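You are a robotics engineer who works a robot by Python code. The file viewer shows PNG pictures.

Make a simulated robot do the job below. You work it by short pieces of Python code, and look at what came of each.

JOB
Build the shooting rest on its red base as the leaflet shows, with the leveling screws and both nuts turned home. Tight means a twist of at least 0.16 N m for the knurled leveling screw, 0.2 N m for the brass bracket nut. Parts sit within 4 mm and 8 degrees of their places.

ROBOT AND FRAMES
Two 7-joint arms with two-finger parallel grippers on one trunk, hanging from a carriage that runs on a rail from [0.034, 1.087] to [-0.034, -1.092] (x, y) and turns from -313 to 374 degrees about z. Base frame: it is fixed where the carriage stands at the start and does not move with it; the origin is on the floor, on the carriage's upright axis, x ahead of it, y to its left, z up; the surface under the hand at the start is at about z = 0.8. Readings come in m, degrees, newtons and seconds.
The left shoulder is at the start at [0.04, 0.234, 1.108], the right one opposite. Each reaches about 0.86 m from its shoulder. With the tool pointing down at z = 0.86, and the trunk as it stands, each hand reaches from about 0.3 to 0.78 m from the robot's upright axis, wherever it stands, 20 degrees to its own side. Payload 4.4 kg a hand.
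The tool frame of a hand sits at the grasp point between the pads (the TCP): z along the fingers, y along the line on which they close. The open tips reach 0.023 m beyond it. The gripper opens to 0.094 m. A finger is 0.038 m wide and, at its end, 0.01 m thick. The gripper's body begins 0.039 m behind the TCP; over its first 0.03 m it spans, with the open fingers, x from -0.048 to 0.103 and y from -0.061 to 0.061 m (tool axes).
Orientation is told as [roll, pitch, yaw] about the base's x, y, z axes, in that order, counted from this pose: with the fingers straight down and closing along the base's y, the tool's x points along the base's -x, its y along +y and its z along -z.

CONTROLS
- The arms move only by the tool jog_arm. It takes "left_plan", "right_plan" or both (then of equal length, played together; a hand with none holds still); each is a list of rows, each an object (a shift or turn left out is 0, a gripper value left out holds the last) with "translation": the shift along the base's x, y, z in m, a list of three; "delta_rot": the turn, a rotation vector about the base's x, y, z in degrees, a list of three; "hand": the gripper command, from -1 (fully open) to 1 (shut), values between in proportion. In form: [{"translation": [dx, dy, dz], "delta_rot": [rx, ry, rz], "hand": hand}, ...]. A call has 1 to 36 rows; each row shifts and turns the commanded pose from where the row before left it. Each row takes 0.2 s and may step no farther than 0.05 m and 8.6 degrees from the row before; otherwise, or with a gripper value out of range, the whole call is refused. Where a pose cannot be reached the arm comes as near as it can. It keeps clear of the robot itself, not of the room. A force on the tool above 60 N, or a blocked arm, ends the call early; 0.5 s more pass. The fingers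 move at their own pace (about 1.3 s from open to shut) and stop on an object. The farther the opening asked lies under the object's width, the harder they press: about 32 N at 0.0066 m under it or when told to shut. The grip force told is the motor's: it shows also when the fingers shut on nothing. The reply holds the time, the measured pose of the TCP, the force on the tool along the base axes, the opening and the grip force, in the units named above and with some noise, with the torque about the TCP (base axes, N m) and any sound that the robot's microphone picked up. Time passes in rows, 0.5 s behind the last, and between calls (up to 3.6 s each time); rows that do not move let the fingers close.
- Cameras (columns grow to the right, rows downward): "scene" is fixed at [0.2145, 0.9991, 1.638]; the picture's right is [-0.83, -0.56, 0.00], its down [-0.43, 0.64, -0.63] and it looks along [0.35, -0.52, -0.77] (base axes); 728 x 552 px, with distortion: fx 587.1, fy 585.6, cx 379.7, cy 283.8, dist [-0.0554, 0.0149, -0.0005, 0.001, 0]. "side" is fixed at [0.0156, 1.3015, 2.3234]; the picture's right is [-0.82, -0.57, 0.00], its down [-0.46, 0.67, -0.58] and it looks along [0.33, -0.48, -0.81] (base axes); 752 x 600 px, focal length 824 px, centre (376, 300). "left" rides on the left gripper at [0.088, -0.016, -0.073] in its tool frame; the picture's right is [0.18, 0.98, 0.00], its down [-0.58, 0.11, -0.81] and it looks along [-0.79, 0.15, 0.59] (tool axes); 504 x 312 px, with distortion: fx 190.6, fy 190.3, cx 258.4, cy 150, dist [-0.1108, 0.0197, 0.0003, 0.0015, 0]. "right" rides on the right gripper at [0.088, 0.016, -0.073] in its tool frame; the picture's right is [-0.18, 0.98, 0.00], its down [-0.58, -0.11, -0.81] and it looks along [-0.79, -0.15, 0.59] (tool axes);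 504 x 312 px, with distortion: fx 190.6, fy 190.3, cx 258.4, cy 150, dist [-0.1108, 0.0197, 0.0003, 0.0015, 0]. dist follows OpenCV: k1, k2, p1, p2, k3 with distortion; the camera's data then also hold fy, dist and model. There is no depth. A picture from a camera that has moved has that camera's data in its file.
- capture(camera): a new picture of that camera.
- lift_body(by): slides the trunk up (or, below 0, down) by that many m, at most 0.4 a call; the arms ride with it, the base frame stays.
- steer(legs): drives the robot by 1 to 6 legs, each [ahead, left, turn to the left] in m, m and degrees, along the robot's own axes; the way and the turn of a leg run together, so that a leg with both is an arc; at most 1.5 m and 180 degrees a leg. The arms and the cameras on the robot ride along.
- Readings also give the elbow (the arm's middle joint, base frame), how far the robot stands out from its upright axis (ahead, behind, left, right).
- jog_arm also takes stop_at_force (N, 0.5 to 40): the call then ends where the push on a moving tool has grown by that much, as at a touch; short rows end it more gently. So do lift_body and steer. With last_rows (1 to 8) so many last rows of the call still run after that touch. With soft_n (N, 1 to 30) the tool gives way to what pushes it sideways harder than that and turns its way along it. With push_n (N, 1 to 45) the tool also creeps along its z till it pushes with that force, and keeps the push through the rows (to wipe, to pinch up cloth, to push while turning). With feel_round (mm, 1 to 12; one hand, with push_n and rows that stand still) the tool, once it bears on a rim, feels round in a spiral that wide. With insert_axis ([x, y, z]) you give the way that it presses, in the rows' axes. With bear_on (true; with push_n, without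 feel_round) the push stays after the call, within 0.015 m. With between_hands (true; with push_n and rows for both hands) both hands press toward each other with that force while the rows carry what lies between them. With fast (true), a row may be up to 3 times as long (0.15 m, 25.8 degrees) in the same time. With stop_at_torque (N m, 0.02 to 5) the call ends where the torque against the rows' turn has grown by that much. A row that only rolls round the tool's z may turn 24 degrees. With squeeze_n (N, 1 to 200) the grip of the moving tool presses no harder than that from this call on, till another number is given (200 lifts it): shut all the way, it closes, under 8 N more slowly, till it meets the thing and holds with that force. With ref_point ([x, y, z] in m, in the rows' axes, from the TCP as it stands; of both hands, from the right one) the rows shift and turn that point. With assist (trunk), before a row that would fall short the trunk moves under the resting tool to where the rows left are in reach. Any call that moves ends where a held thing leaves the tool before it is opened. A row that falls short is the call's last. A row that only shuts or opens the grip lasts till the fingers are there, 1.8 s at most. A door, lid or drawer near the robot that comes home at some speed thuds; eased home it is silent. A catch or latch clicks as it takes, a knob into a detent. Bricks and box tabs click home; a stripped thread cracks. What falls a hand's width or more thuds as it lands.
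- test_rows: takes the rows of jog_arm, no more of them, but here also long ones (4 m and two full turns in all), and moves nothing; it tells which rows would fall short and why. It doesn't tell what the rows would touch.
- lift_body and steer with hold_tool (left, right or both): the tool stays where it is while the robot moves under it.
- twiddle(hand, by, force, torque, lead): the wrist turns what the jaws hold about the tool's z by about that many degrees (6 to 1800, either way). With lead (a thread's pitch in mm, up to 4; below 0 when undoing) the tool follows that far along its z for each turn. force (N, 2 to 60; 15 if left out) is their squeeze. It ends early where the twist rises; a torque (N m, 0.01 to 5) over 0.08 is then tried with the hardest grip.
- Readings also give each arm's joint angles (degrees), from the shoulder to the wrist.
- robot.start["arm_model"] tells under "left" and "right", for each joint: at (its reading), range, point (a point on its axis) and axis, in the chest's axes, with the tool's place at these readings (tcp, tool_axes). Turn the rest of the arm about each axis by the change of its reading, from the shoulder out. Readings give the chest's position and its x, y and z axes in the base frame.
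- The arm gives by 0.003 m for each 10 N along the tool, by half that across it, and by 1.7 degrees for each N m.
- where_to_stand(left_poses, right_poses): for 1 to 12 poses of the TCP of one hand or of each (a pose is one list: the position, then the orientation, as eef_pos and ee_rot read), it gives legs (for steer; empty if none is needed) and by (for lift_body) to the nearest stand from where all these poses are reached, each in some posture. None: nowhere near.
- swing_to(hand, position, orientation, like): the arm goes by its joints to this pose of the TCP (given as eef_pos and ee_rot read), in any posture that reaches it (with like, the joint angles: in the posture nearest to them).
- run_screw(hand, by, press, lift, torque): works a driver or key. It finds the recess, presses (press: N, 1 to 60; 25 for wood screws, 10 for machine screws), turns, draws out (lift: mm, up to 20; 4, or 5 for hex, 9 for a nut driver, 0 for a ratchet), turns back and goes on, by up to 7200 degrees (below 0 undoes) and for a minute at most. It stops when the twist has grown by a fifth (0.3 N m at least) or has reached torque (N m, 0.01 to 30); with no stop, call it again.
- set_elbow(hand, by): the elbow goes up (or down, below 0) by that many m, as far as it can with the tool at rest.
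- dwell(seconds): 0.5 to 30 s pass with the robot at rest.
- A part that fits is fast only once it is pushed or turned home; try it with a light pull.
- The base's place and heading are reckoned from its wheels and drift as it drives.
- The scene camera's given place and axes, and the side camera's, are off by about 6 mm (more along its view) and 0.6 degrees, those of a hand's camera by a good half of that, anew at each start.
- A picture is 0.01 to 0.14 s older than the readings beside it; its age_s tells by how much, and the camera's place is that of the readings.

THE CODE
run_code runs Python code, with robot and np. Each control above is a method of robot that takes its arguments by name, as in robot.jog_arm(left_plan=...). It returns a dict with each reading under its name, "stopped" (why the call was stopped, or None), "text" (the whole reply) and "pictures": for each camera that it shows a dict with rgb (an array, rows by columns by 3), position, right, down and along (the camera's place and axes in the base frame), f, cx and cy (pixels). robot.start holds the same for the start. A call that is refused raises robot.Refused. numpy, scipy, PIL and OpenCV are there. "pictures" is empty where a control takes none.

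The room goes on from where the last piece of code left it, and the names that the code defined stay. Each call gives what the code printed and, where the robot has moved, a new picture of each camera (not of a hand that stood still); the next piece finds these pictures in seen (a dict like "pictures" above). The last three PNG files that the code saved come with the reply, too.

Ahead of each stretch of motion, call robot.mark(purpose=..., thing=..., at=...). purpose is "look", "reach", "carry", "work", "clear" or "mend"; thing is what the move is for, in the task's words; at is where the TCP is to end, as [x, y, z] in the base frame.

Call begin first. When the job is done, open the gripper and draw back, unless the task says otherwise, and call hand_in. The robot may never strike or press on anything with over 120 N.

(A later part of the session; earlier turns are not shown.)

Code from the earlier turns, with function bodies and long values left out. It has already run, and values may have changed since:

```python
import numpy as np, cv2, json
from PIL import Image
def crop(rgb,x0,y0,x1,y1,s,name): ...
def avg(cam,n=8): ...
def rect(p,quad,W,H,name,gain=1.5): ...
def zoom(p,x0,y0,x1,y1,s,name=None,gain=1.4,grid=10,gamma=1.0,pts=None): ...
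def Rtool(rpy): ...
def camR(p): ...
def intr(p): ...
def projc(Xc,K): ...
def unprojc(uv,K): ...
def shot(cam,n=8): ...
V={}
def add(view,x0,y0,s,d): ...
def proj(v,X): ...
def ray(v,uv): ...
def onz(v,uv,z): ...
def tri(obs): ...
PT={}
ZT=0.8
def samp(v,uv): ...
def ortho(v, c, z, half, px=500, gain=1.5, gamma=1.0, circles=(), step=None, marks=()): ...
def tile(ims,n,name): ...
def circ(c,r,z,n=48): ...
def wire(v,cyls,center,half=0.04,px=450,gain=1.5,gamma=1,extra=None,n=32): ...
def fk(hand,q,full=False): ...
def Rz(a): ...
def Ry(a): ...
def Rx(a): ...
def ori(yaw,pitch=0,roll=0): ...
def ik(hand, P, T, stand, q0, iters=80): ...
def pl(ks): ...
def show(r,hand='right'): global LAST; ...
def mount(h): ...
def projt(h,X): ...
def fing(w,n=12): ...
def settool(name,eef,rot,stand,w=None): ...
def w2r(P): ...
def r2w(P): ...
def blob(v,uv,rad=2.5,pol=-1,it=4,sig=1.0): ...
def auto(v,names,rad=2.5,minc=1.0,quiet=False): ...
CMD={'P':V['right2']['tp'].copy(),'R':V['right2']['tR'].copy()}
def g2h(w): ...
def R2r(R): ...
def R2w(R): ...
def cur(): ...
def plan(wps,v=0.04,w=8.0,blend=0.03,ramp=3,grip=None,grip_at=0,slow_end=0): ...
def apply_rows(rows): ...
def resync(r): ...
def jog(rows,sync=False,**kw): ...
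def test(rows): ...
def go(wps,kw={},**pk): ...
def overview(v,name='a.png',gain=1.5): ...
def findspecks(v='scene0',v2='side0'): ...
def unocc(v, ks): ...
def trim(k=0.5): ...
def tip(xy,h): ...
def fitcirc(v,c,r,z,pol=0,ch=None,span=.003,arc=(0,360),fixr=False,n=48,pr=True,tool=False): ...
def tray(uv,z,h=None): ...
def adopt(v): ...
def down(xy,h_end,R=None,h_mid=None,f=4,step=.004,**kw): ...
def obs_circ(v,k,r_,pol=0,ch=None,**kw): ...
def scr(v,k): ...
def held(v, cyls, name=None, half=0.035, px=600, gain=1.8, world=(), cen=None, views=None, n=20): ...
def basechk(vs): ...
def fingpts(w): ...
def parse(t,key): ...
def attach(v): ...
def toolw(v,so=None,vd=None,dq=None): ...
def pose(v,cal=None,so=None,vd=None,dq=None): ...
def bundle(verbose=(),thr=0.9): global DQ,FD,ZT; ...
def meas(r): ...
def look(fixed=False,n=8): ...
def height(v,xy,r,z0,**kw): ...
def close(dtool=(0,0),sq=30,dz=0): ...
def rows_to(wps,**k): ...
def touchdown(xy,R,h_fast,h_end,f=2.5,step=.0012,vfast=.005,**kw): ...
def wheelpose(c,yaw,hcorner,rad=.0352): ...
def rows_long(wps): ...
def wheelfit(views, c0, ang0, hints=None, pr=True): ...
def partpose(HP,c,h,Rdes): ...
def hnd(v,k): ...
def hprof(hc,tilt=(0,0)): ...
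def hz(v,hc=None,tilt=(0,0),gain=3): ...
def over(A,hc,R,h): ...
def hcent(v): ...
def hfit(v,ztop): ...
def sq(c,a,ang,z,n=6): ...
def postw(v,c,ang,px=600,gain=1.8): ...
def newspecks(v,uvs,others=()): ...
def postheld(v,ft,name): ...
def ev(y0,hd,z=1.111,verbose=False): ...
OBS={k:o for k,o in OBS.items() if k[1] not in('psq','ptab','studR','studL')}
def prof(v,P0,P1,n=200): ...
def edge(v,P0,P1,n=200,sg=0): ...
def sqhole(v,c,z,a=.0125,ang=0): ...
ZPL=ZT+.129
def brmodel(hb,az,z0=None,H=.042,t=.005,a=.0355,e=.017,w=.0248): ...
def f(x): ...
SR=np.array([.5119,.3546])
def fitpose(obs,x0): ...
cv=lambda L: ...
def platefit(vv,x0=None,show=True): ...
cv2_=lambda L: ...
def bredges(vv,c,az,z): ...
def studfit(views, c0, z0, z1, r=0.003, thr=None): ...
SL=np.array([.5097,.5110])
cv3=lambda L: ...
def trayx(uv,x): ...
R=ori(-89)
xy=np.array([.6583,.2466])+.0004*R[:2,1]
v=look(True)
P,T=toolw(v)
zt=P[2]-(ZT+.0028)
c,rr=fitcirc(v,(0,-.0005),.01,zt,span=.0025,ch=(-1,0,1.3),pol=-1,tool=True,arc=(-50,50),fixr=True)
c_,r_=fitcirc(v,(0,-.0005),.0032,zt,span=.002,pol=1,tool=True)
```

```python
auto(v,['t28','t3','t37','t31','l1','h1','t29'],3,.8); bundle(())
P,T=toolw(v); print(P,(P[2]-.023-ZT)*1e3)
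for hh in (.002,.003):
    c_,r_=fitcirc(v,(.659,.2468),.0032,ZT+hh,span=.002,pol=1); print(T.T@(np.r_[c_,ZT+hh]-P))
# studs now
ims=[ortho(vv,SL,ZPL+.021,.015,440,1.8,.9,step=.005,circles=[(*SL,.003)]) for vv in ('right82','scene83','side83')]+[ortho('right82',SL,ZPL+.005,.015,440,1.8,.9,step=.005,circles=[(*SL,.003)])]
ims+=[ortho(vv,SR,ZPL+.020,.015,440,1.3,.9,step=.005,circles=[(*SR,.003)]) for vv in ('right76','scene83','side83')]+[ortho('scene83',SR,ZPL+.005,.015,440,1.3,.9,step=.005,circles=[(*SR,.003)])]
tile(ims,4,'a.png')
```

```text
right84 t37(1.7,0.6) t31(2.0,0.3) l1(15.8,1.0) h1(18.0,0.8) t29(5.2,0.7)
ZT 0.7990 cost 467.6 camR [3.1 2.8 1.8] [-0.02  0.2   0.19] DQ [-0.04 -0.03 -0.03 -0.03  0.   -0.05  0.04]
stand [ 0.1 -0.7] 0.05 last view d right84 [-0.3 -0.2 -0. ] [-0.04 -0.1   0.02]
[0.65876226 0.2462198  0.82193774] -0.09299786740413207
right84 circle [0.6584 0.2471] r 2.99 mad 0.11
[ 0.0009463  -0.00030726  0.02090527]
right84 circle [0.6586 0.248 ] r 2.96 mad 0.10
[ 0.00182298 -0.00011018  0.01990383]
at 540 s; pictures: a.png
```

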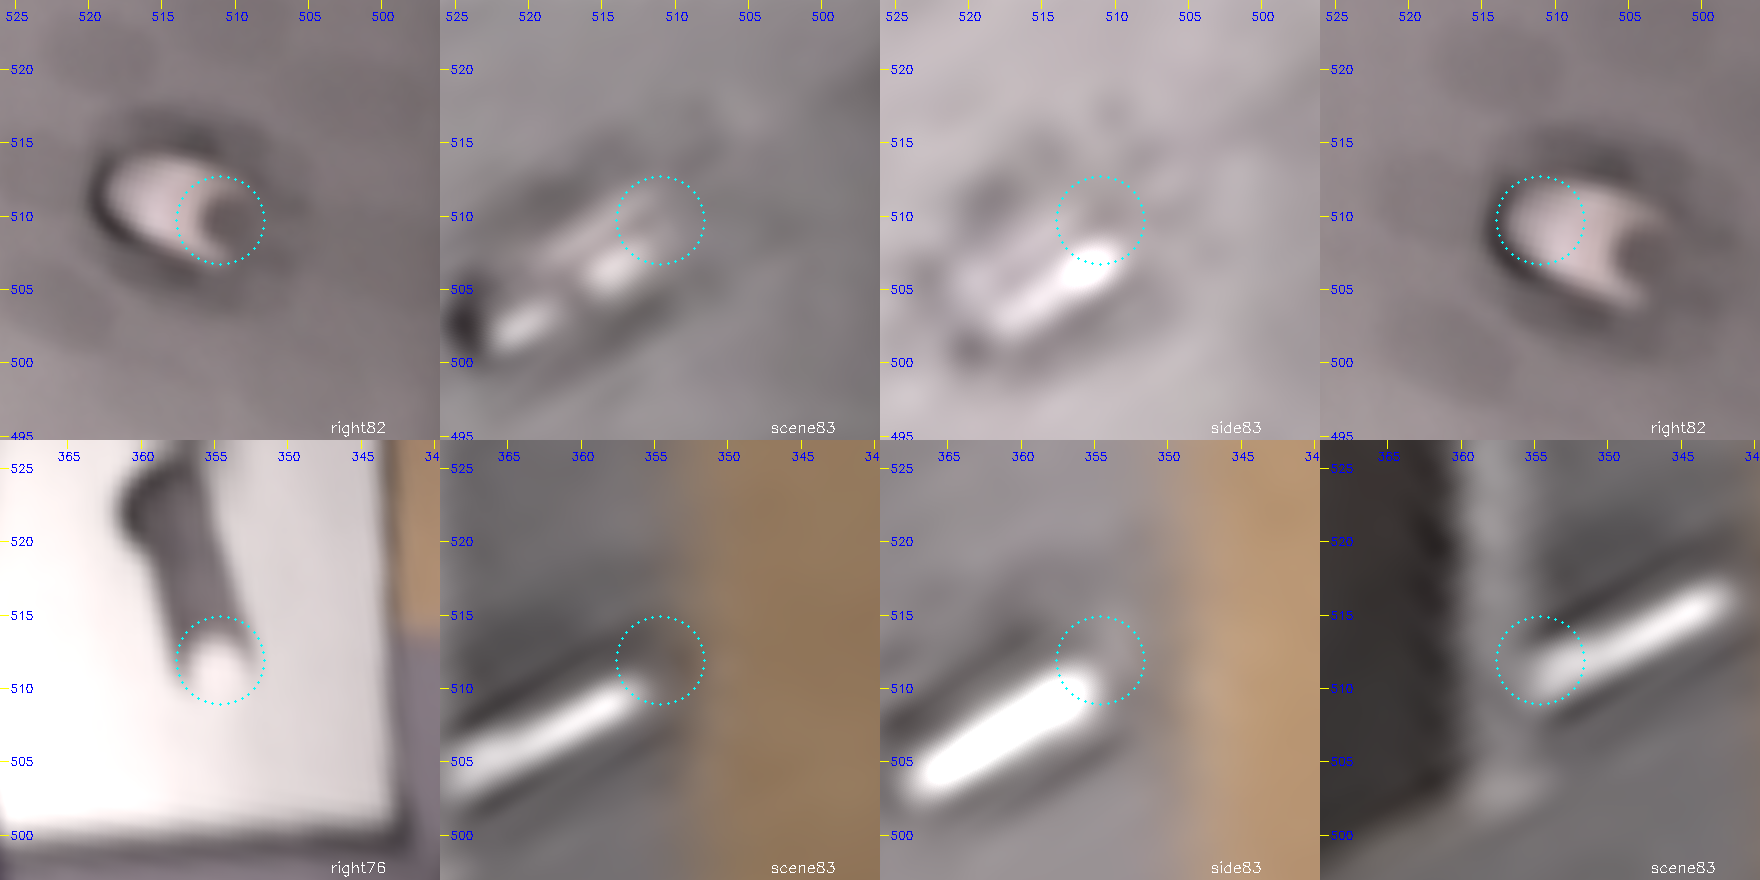

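```python
HW=np.array([.0008,-.0003,.021]); SL=np.array([.5096,.5109]); R=ori(-89)
P,T=toolw(v); CMD['P']=w2r(P+[0,0,-.002]); CMD['R']=R2r(T)
xy=(np.r_[SL,0]-R@HW)[:2]
robot.mark(purpose='carry',thing='washer',at=tip(xy,.136).tolist())
rows=plan([(tip(P[:2],.05),R),(tip((.645,.32),.20),R),(tip(xy+[.02,0],.20),R),(tip(xy,.185),R),(tip(xy,.158),R)],v=.035,blend=[.02,.05,.02,.008],ramp=3,slow_end=1); print(len(rows)); r=jog(rows)
v=look(True)
auto(v,['t4','t32','t29','h1','h2','l1','l2','t7','t35'],2.5,.8); bundle(())
def washchk(v,S,ztop,HW,r=.01,name='a.png'):
    P,T=toolw(v); c_,r_=fitcirc(v,HW[:2],.0032,HW[2],span=.002,tool=True); c2,r2=fitcirc(v,HW[:2],r,HW[2],span=.002,tool=True,arc=(-60,60),fixr=True)
    X=P+T@np.r_[c_,HW[2]]; print('part',X,(X[2]-ZT)*1e3,'stud-part',(S-X[:2])*1e3)
    ims=held(v,[(*c_,r,HW[2]),(*c_,.0032,HW[2])],None,half=.025,px=600,gain=1.8,world=[(S,.003,ztop-.001),(S,.003,ztop-.016)],cen=.03)
    tile(ims,3,name); return X
X=washchk(v,SL,ZPL+.021,HW)
```

```text
17
time_s: 544.0 | eef_pos: [0.5097, 0.5114, 0.9811] | ee_rot: [-0.1, 0.2, -89.0] | contact_force: [0.2, 0.5, 0.1] | moment: [0.01, 0.0, -0.04] | gripper_width: 0.0178 | finger_force: 18.8 | joint angles: [88.4, 53.4, -81.5, 121.2, -87.0, 96.3, -0.2] | right joints allow a turn about the tool's z of: [170.0, -170.0] | robot x, y, heading: [0.0159, 0.5497, 23.0] | chest position: [0.0181, 0.5503, 1.1061]
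   meas-cmd mm [-0.2  1.3  0.6] deg [0.21 0.17 0.  ] world [0.5097 0.5114 0.9806] tip h 158.6
view right85
right85 t4(3.6,0.3) t32(1.6,0.3) t29(0.9,0.3) h1(11.1,0.3) h2(7.9,0.1) t7(7.4,0.8)
ZT 0.7990 cost 470.4 camR [3.1 2.8 1.8] [-0.02  0.2   0.19] DQ [-0.04 -0.03 -0.04 -0.03  0.   -0.05  0.04]
stand [ 0.1 -0.6] 0.04 last view d right85 [0.2 0.4 0.2] [ 0.02 -0.05 -0.02]
right85 circle [-0.0001  0.0008] r 3.55 mad 0.34
right85 circle [ 0.0009 -0.0006] r 10.00 mad 0.17
part [0.51110602 0.51074666 0.95954296] 160.5283811649547 stud-part [-1.50602315  0.15333851]
at 544 s; pictures: scene, right, side, a.png
```

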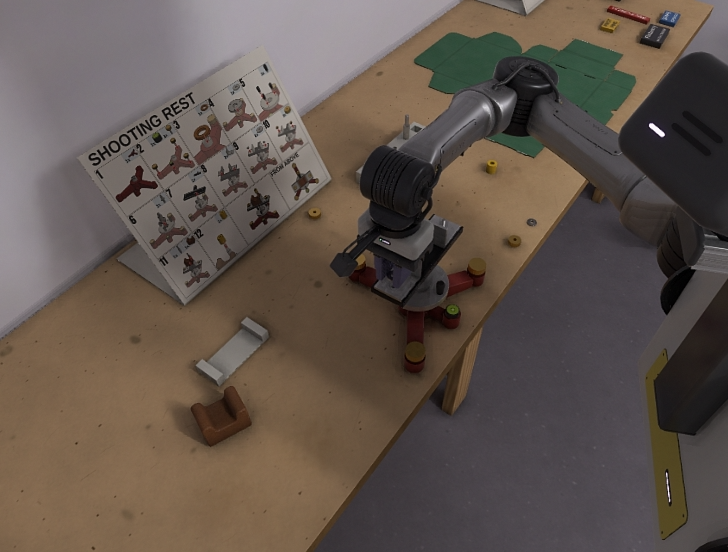

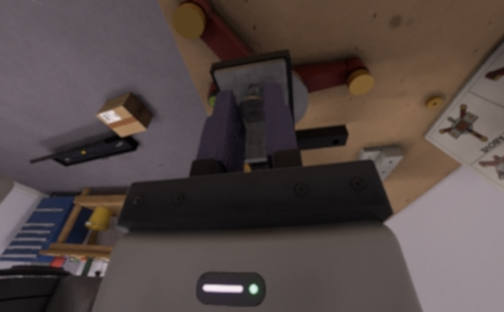

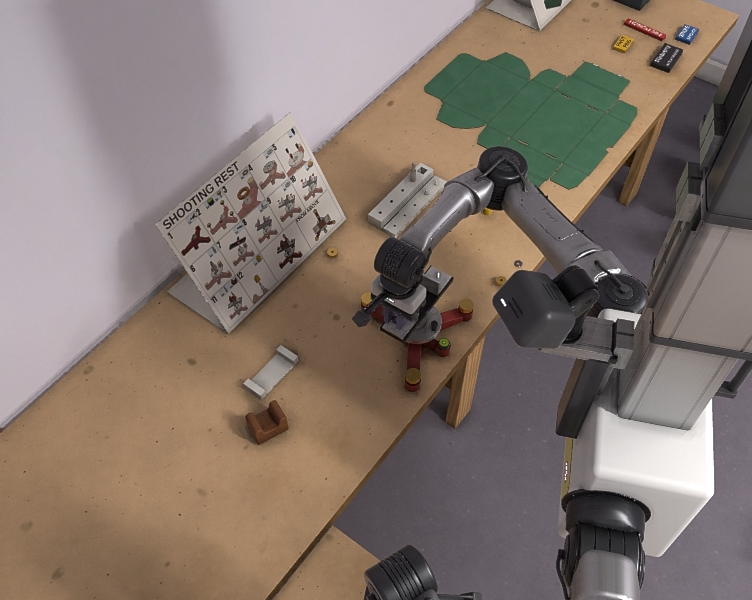

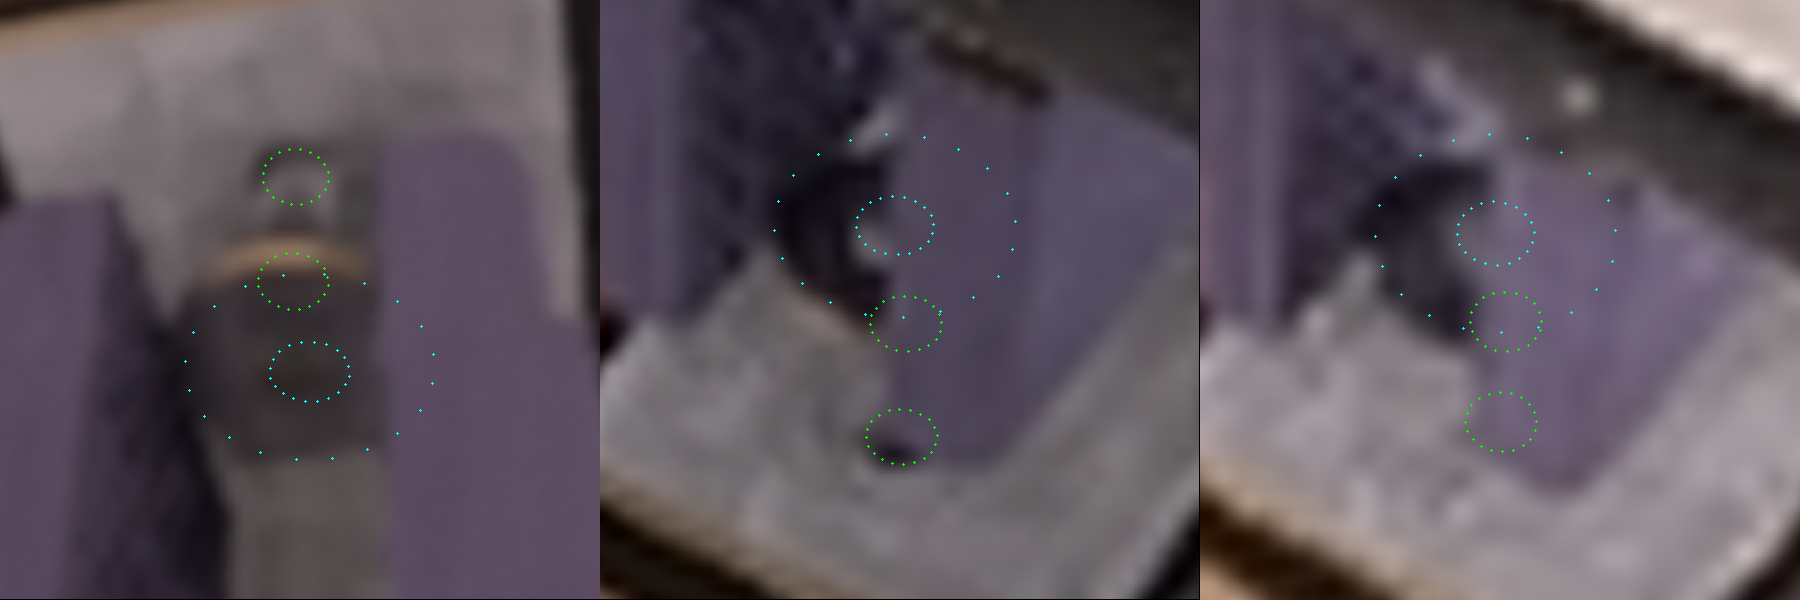

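```python
a=zoom(V['right84'],232,78,278,132,18,None,3,0,.8); b=zoom(V[v],232,78,278,132,18,None,3.5,0,.8)
for im in (a,b):
    for X_,col in ((circ(HW[:2],.01,HW[2],24),(0,255,255)),(circ(HW[:2],.01,HW[2]+.003,24),(255,0,255)),(circ(HW[:2],.0032,HW[2],12),(0,255,255))):
        for u in projt('right',X_): cv2.circle(im,(int((u[0]+.5-232)*18),int((u[1]+.5-78)*18)),2,col,-1)
Image.fromarray(np.hstack([a,b])).save('c.png')
```

```text
at 544 s; pictures: c.png
```

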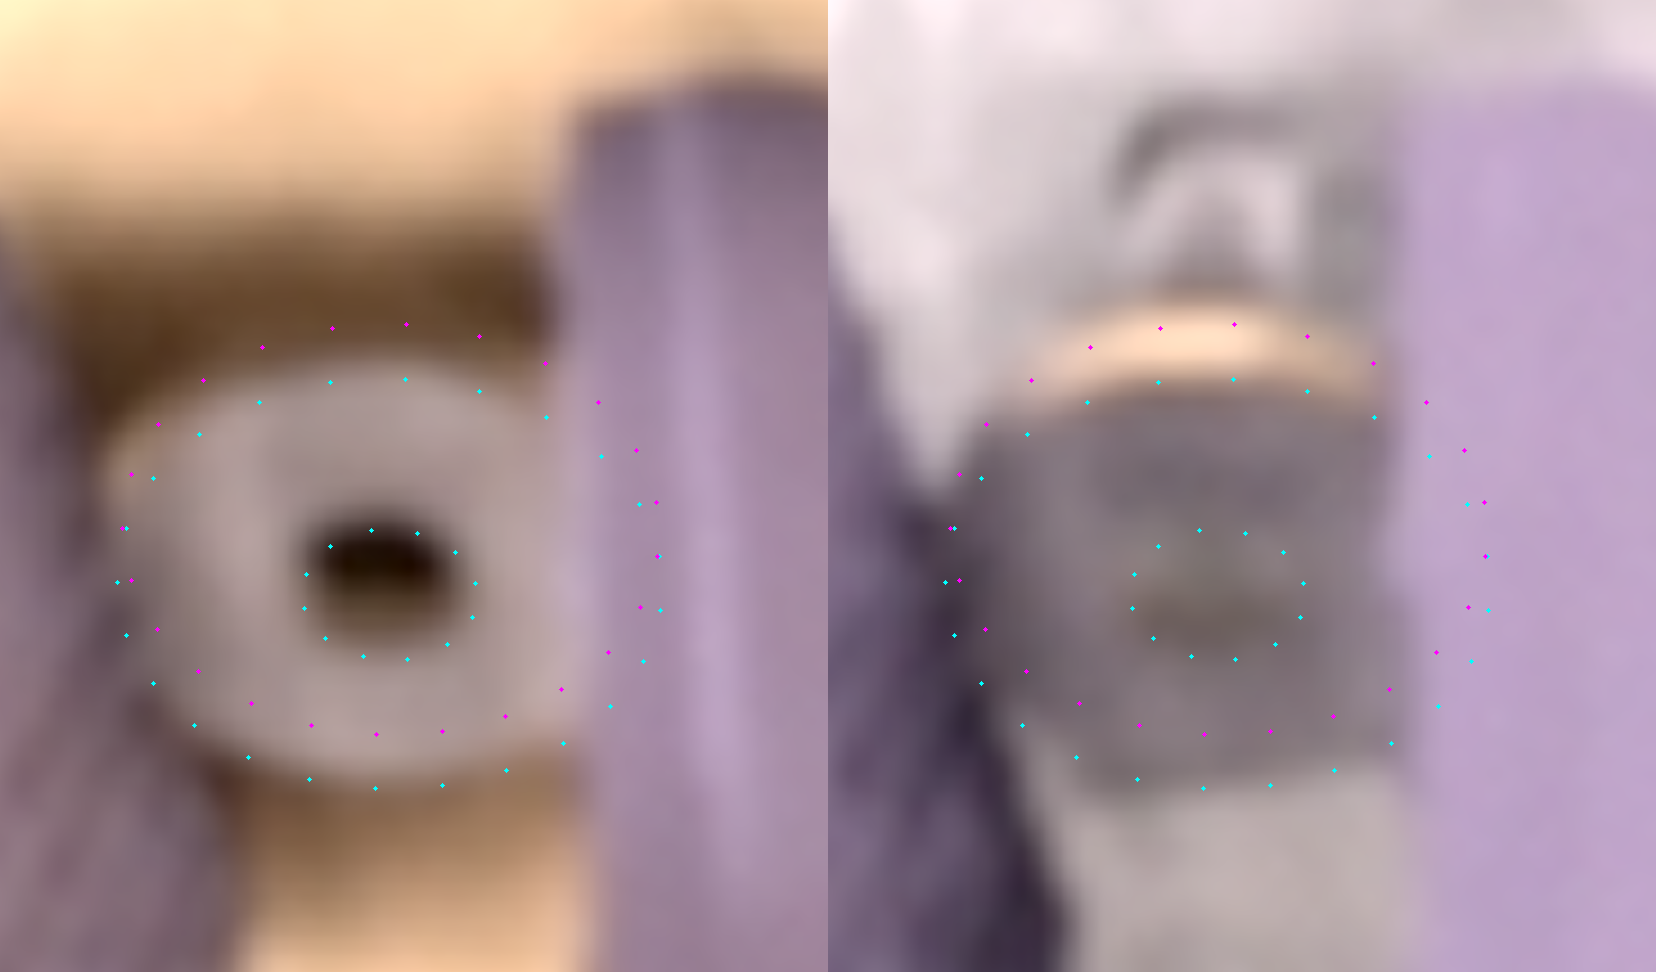

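```python
HW=np.array([.0019,-.0002,.0199]); P,T=toolw(v); X=P+T@HW; d=SL-X[:2]; print(d*1e3,(X[2]-ZT)*1e3)
dd=np.r_[d*0.8,-.003]
rows=[{'translation':dd.tolist()}]+[{'translation':[0,0,-.002]}]+[{'translation':[0,0,-.0012]}]*6+[{'translation':[0,0,-.0025]}]*3+[{'translation':[0,0,-.0015]}]*5
r=jog(rows,stop_at_force=2.0)
v=look(True); Image.fromarray(zoom(V[v],215,60,295,150,10,None,2.5,0,.8)).save('c.png')
```

```text
[-0.44206509 -1.80926474] 161.6401284508715
time_s: 547.8 | eef_pos: [0.5094, 0.5092, 0.9582] | ee_rot: [-0.1, 0.2, -89.0] | contact_force: [-0.1, 0.0, 1.1] | moment: [-0.01, 0.0, 0.02] | gripper_width: 0.0178 | finger_force: 19.0 | joint angles: [85.8, 53.8, -82.6, 121.7, -89.9, 94.5, -0.4] | right joints allow a turn about the tool's z of: [170.0, -170.0] | robot x, y, heading: [0.0159, 0.5496, 23.0] | chest position: [0.0182, 0.5504, 1.1061] | stopped in row 16 (right hand): the force on the tool changed by as much as was asked; the commanded pose now lies on the row's line, as far along as the tool got
STOPPED: stopped in row 16 (right hand): the force on the tool changed by as much as was asked; the commanded pose now lies on the row's line, as far along as the tool got
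   meas-cmd mm [-0.1  0.5  4.9] deg [0.21 0.17 0.  ] world [0.5094 0.5092 0.9577] tip h 135.7
view right86
at 548 s; pictures: scene, right, side, c.png
```

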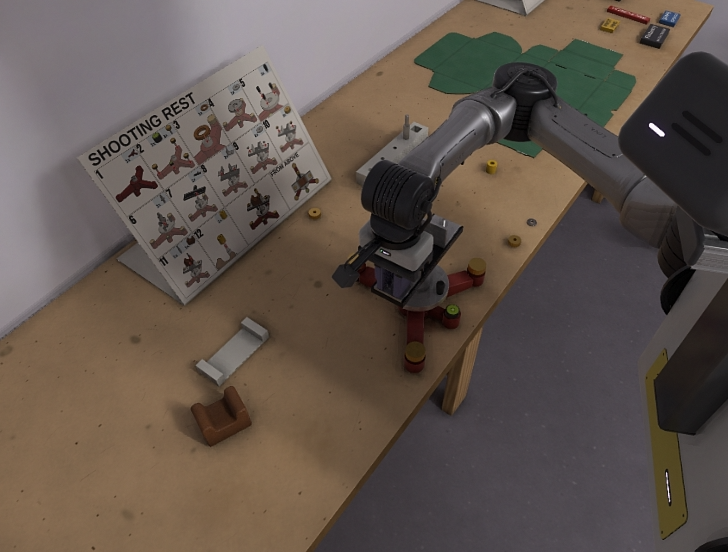

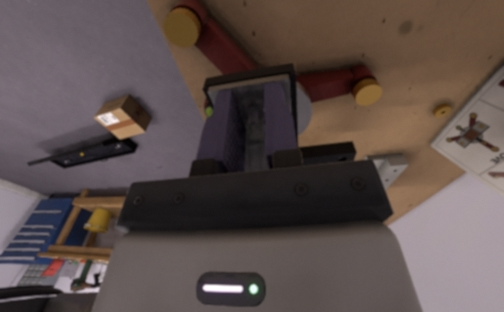

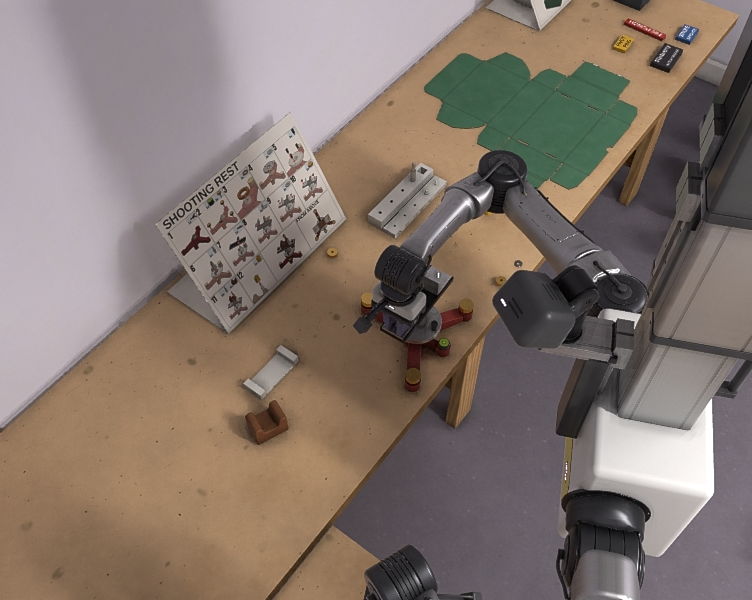

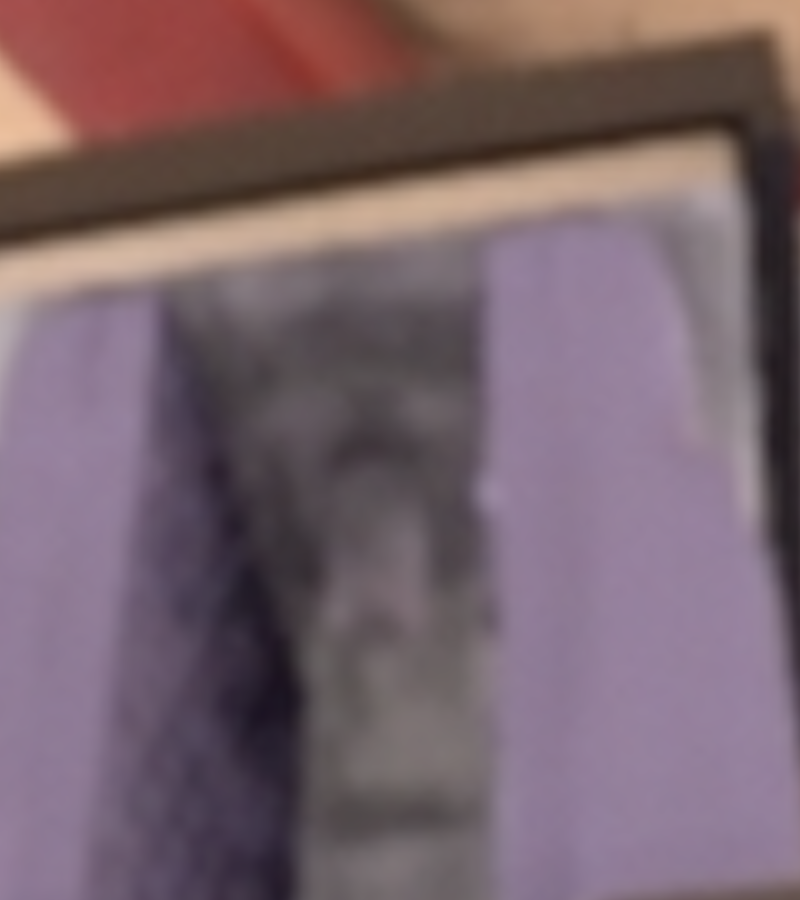

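```python
P,T=cur(); R=ori(-89); wa=PT['washA'][:2].copy()
robot.mark(purpose='clear',thing='washer',at=tip(P[:2],.20).tolist())
r=jog([{'hand':g2h(.030)}]+plan([(tip(P[:2],.160),T)],v=.013,ramp=2)); v=look()
c1=zoom(V[v],215,40,295,130,10,None,2.2,0,.8)
P,T=cur()
robot.mark(purpose='reach',thing='second washer',at=tip(wa,.001).tolist())
rows=plan([(tip(P[:2],.205),R),(tip((.45,.22),.205),R),(tip(wa,.10),R),(tip(wa,.014),R)],v=.04,blend=[.02,.05,.03]); print(len(rows)); r=jog(rows)
v=look(True); overview(v,'ov.png',1.3); Image.fromarray(c1).save('c.png')
```

```text
time_s: 549.3 | eef_pos: [0.5098, 0.509, 0.9816] | ee_rot: [-0.1, 0.2, -89.0] | contact_force: [-0.9, 0.5, 0.0] | moment: [0.0, 0.02, -0.03] | gripper_width: 0.0296 | finger_force: 0.0 | joint angles: [88.0, 53.6, -81.0, 121.4, -87.1, 96.6, -0.2] | right joints allow a turn about the tool's z of: [170.0, -170.0] | robot x, y, heading: [0.0159, 0.5497, 23.0] | chest position: [0.0182, 0.5505, 1.1061]
   meas-cmd mm [ 0.4 -0.2 -0.9] deg [ 0.  0. -0.] world [0.5099 0.509  0.9811] tip h 159.1
view right87
16
time_s: 553.0 | eef_pos: [0.4257, 0.1242, 0.8358] | ee_rot: [0.1, -0.2, -89.0] | contact_force: [0.3, 0.7, 1.5] | moment: [0.0, -0.01, -0.01] | gripper_width: 0.0296 | finger_force: 0.0 | joint angles: [83.1, 115.8, -105.2, 126.4, -100.9, 70.9, -56.1] | right joints allow a turn about the tool's z of: [230.0, -110.0] | robot x, y, heading: [0.0159, 0.5497, 23.0] | chest position: [0.0168, 0.5501, 1.0996]
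   meas-cmd mm [ 0.7  1.2 -0.6] deg [-0.19 -0.07 -0.  ] world [0.4261 0.1239 0.8354] tip h 13.4
view right88
at 553 s; pictures: scene, right, side, ov.png, c.png
```

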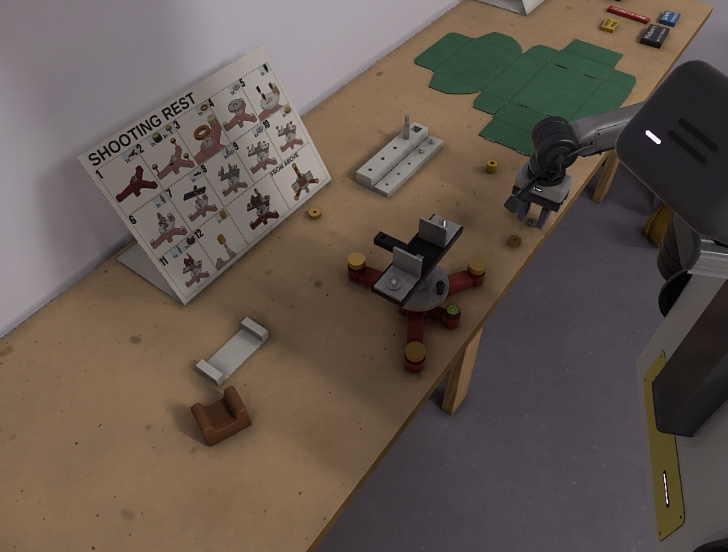

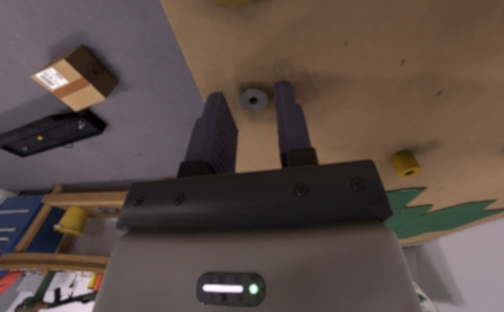

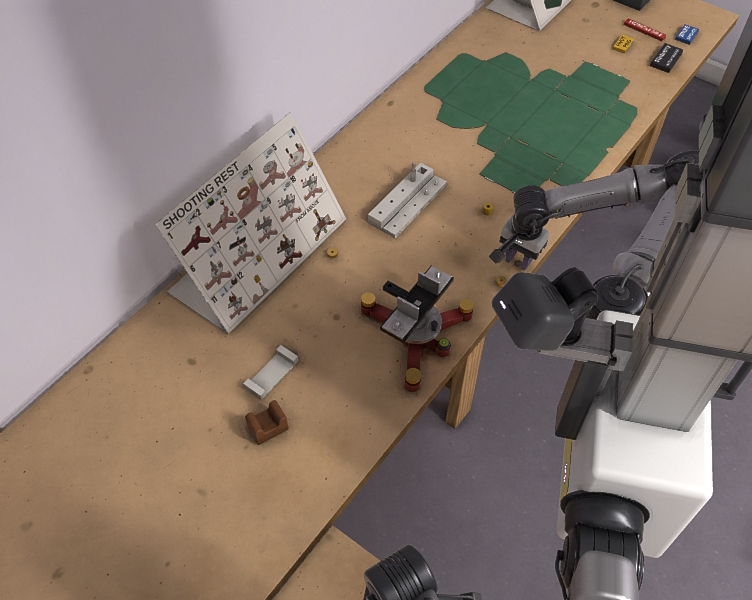

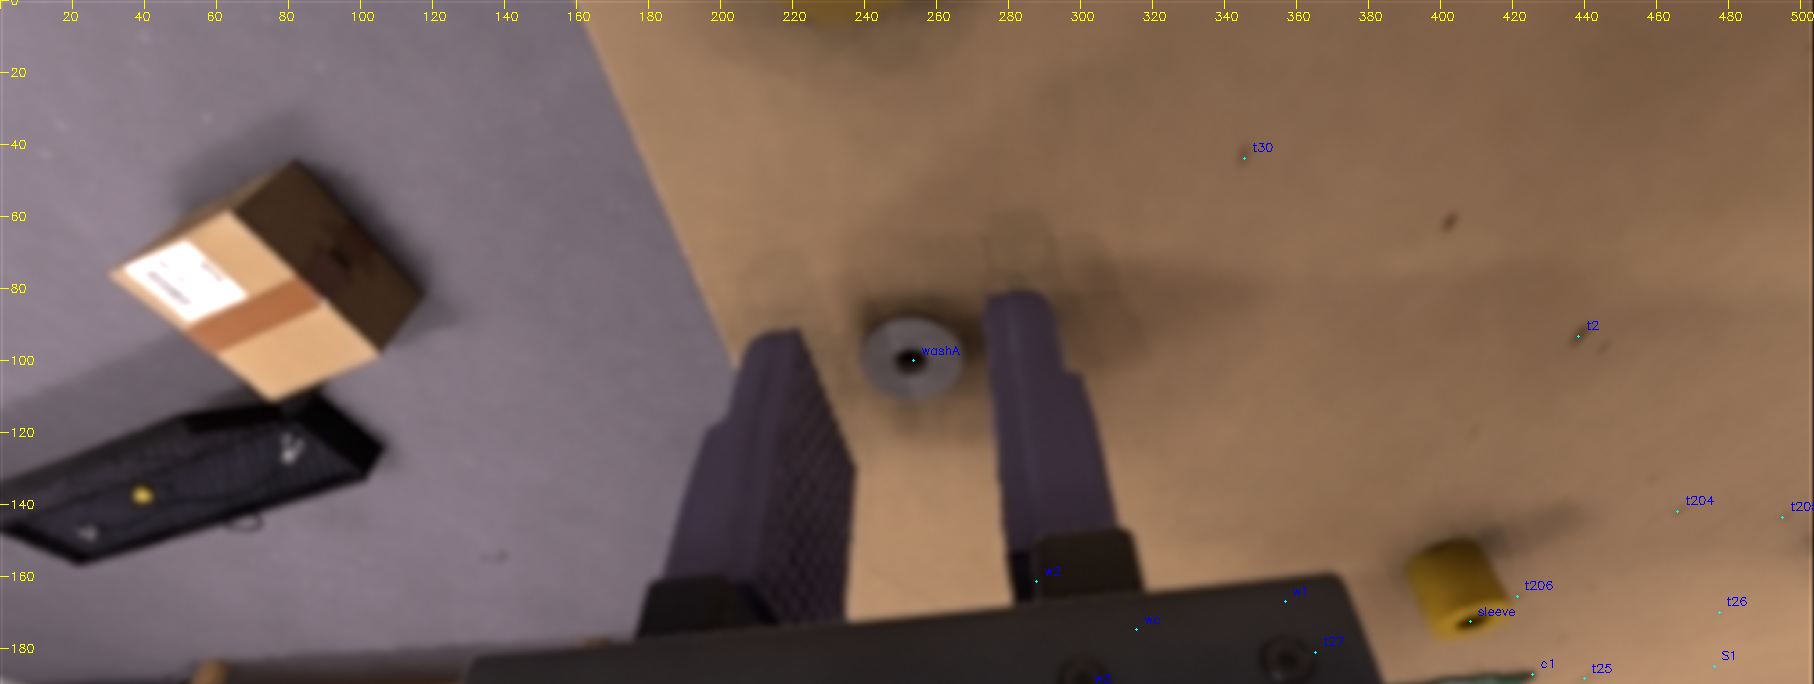

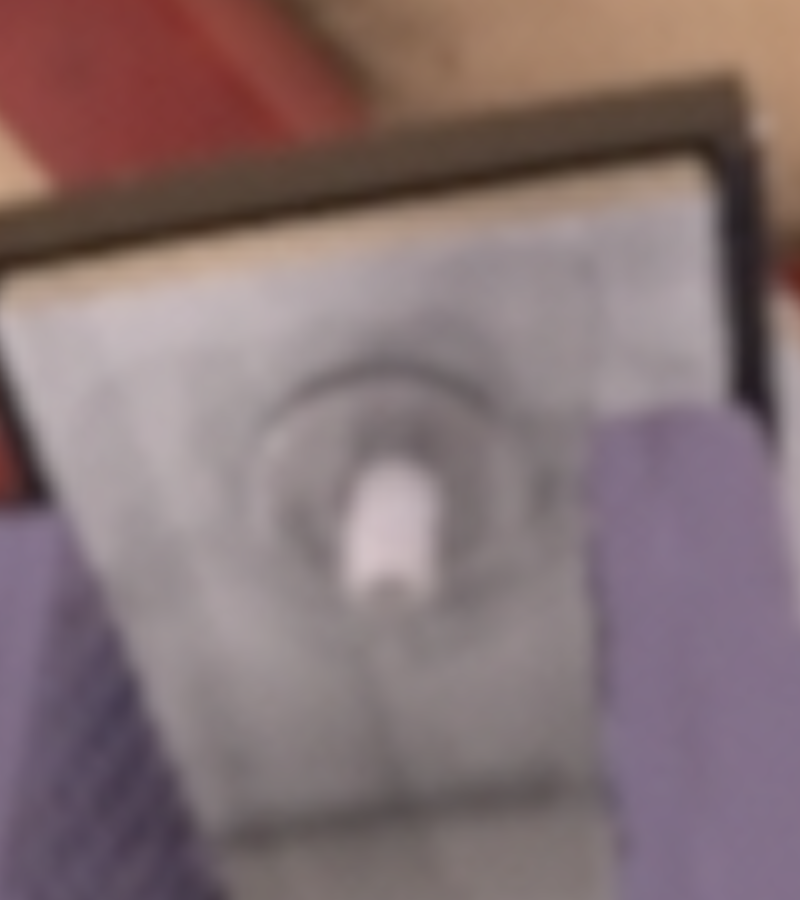

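```python
auto(v,['t30','t2','t204','t205','t26'],3,.8); bundle(())
c,rr=fitcirc(v,PT['washA'],.01,ZT+.003,span=.0025,ch=(-1,0,1.3),pol=-1)
adopt(v); xy=c+.0003*R[:2,1]
r=touchdown(xy,R,.004,-.0015,f=2.5,step=.001,vfast=.004)
r=close(sq=20,dz=0.0); v=look(True)
c_,r_=fitcirc(v,(0,-.0005),.0032,.0199,span=.002,pol=1,tool=True); HW=np.r_[c_,.0199]
held(v,[(*c_,.01,.0199),(*c_,.0032,.0199)],'a.png',half=.025,px=600,gain=2.2)
```

```text
right88 t30(4.2,0.8) t2(6.6,0.8) t204(2.6,0.8) t205(2.3,1.1)
ZT 0.7990 cost 472.0 camR [3.1 2.8 1.8] [-0.02  0.2   0.19] DQ [-0.04 -0.03 -0.03 -0.04  0.   -0.05  0.04]
stand [ 0.1 -0.7] 0.04 last view d right88 [ 0.1 -0.4 -0.1] [ 0.01  0.03 -0.1 ]
right88 circle [0.4252 0.1227] r 9.98 mad 0.12
time_s: 555.5 | eef_pos: [0.4249, 0.1221, 0.8236] | ee_rot: [-0.1, 0.3, -89.0] | contact_force: [0.4, -0.5, -0.3] | moment: [-0.02, -0.03, -0.01] | gripper_width: 0.0296 | finger_force: 0.2 | joint angles: [82.4, 115.0, -107.0, 125.3, -101.3, 68.6, -56.1] | right joints allow a turn about the tool's z of: [230.0, -110.0] | robot x, y, heading: [0.0159, 0.5497, 23.0] | chest position: [0.0169, 0.5501, 1.0999] | stopped in row 9 (right hand): the force on the tool changed by as much as was asked; the commanded pose now lies on the row's line, as far along as the tool got
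STOPPED: stopped in row 9 (right hand): the force on the tool changed by as much as was asked; the commanded pose now lies on the row's line, as far along as the tool got
   meas-cmd mm [-0.3 -1.   2.7] deg [ 0.3   0.14 -0.01] world [0.4253 0.1217 0.8233] tip h 1.2
time_s: 556.6 | eef_pos: [0.425, 0.1221, 0.8236] | ee_rot: [0.0, 0.3, -89.0] | contact_force: [-0.3, 0.4, 0.5] | mean force: [-0.16, 0.24, 0.15] | moment: [0.01, 0.01, 0.03] | gripper_width: 0.0188 | finger_force: 18.7 | joint angles: [82.4, 115.0, -107.0, 125.3, -101.3, 68.6, -56.2] | right joints allow a turn about the tool's z of: [230.0, -110.0] | robot x, y, heading: [0.0159, 0.5497, 23.0] | chest position: [0.0169, 0.55, 1.0999]
   meas-cmd mm [0.1 0.  0. ] deg [ 0.  -0.1 -0. ] world [0.4254 0.1217 0.8233] tip h 1.2
view right89
right89 circle [ 0.0006 -0.0002] r 3.02 mad 0.08
at 557 s; pictures: scene, right, side, a.png
```

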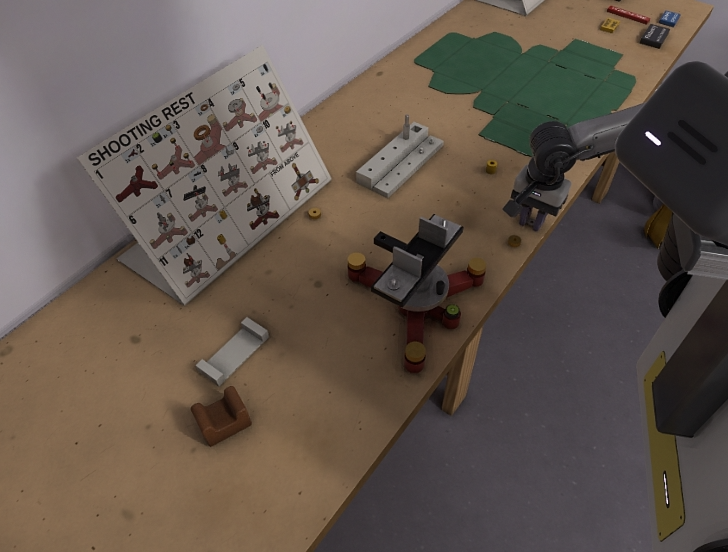

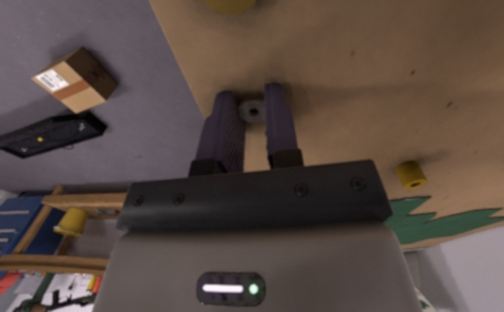

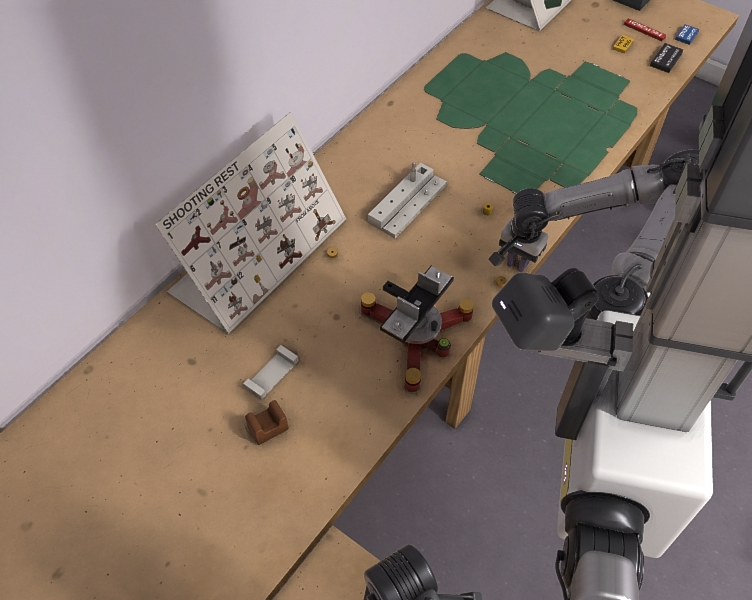

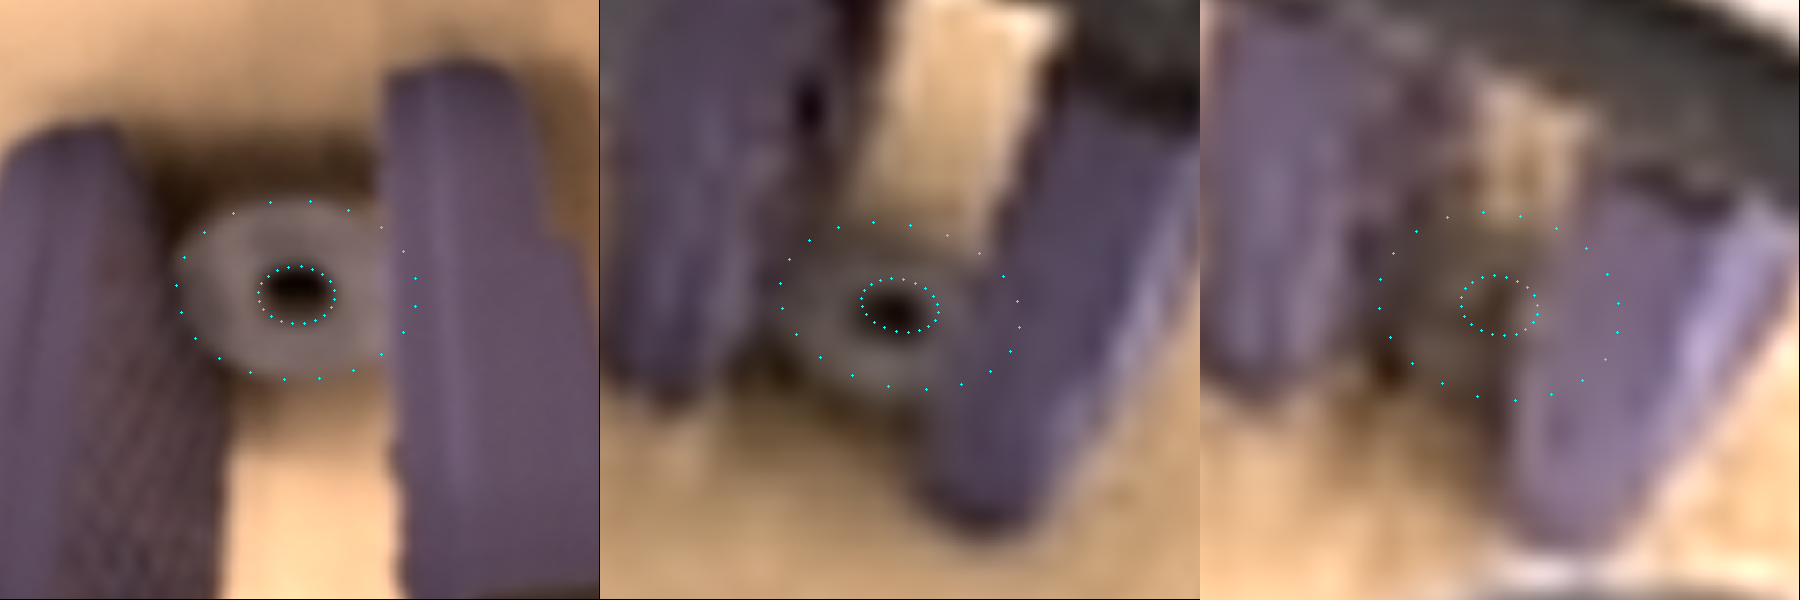

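```python
auto(v,['t30','t2','t204','t205','t26'],3,.8); bundle(())
HW=np.array([.0003,-.0003,.0203]); SR=np.array([.5114,.3547]); adopt(v); P,T=cur()
xy=(np.r_[SR,0]-R@HW)[:2]
robot.mark(purpose='carry',thing='second washer',at=tip(xy,.135).tolist())
rows=plan([(tip(P[:2],.05),R),(tip((.45,.19),.185),R),(tip(xy,.185),R),(tip(xy,.158),R)],v=.035,blend=[.02,.05,.015],ramp=3,slow_end=1); print(len(rows)); r=jog(rows)
v=look(True); overview(v,'ov.png',2)
b=zoom(V[v],222,60,288,132,13,None,3,0,.8)
for X_,col in ((circ(HW[:2],.01,HW[2],24),(0,255,255)),(circ(HW[:2],.01,HW[2]+.003,24),(255,0,255)),(circ(HW[:2],.0032,HW[2],12),(0,255,255))):
    for u in projt('right',X_): cv2.circle(b,(int((u[0]+.5-222)*13),int((u[1]+.5-60)*13)),2,col,-1)
Image.fromarray(b).save('c.png')
```

```text
right89 t30(4.3,1.8) t2(6.5,1.3) t204(2.4,0.9)
ZT 0.7991 cost 474.4 camR [3.1 2.8 1.8] [-0.03  0.2   0.19] DQ [-0.03 -0.03 -0.04 -0.04  0.01 -0.05  0.04]
stand [ 0.1 -0.6] 0.04 last view d right89 [ 0.3  0.5 -0.5] [ 0.02  0.04 -0.02]
14
time_s: 560.0 | eef_pos: [0.5112, 0.354, 0.9807] | ee_rot: [0.2, -0.1, -89.2] | contact_force: [0.5, 0.5, -0.8] | moment: [0.01, -0.01, -0.01] | gripper_width: 0.0188 | finger_force: 19.0 | joint angles: [81.3, 78.8, -75.3, 127.9, -87.7, 96.0, -19.0] | right joints allow a turn about the tool's z of: [190.0, -150.0] | robot x, y, heading: [0.0159, 0.5497, 23.0] | chest position: [0.0175, 0.5507, 1.115]
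   meas-cmd mm [-0.2 -0.4  0.2] deg [-0.07 -0.14 -0.2 ] world [0.5115 0.354  0.9803] tip h 158.2
view right90
at 560 s; pictures: scene, right, side, ov.png, c.png
```

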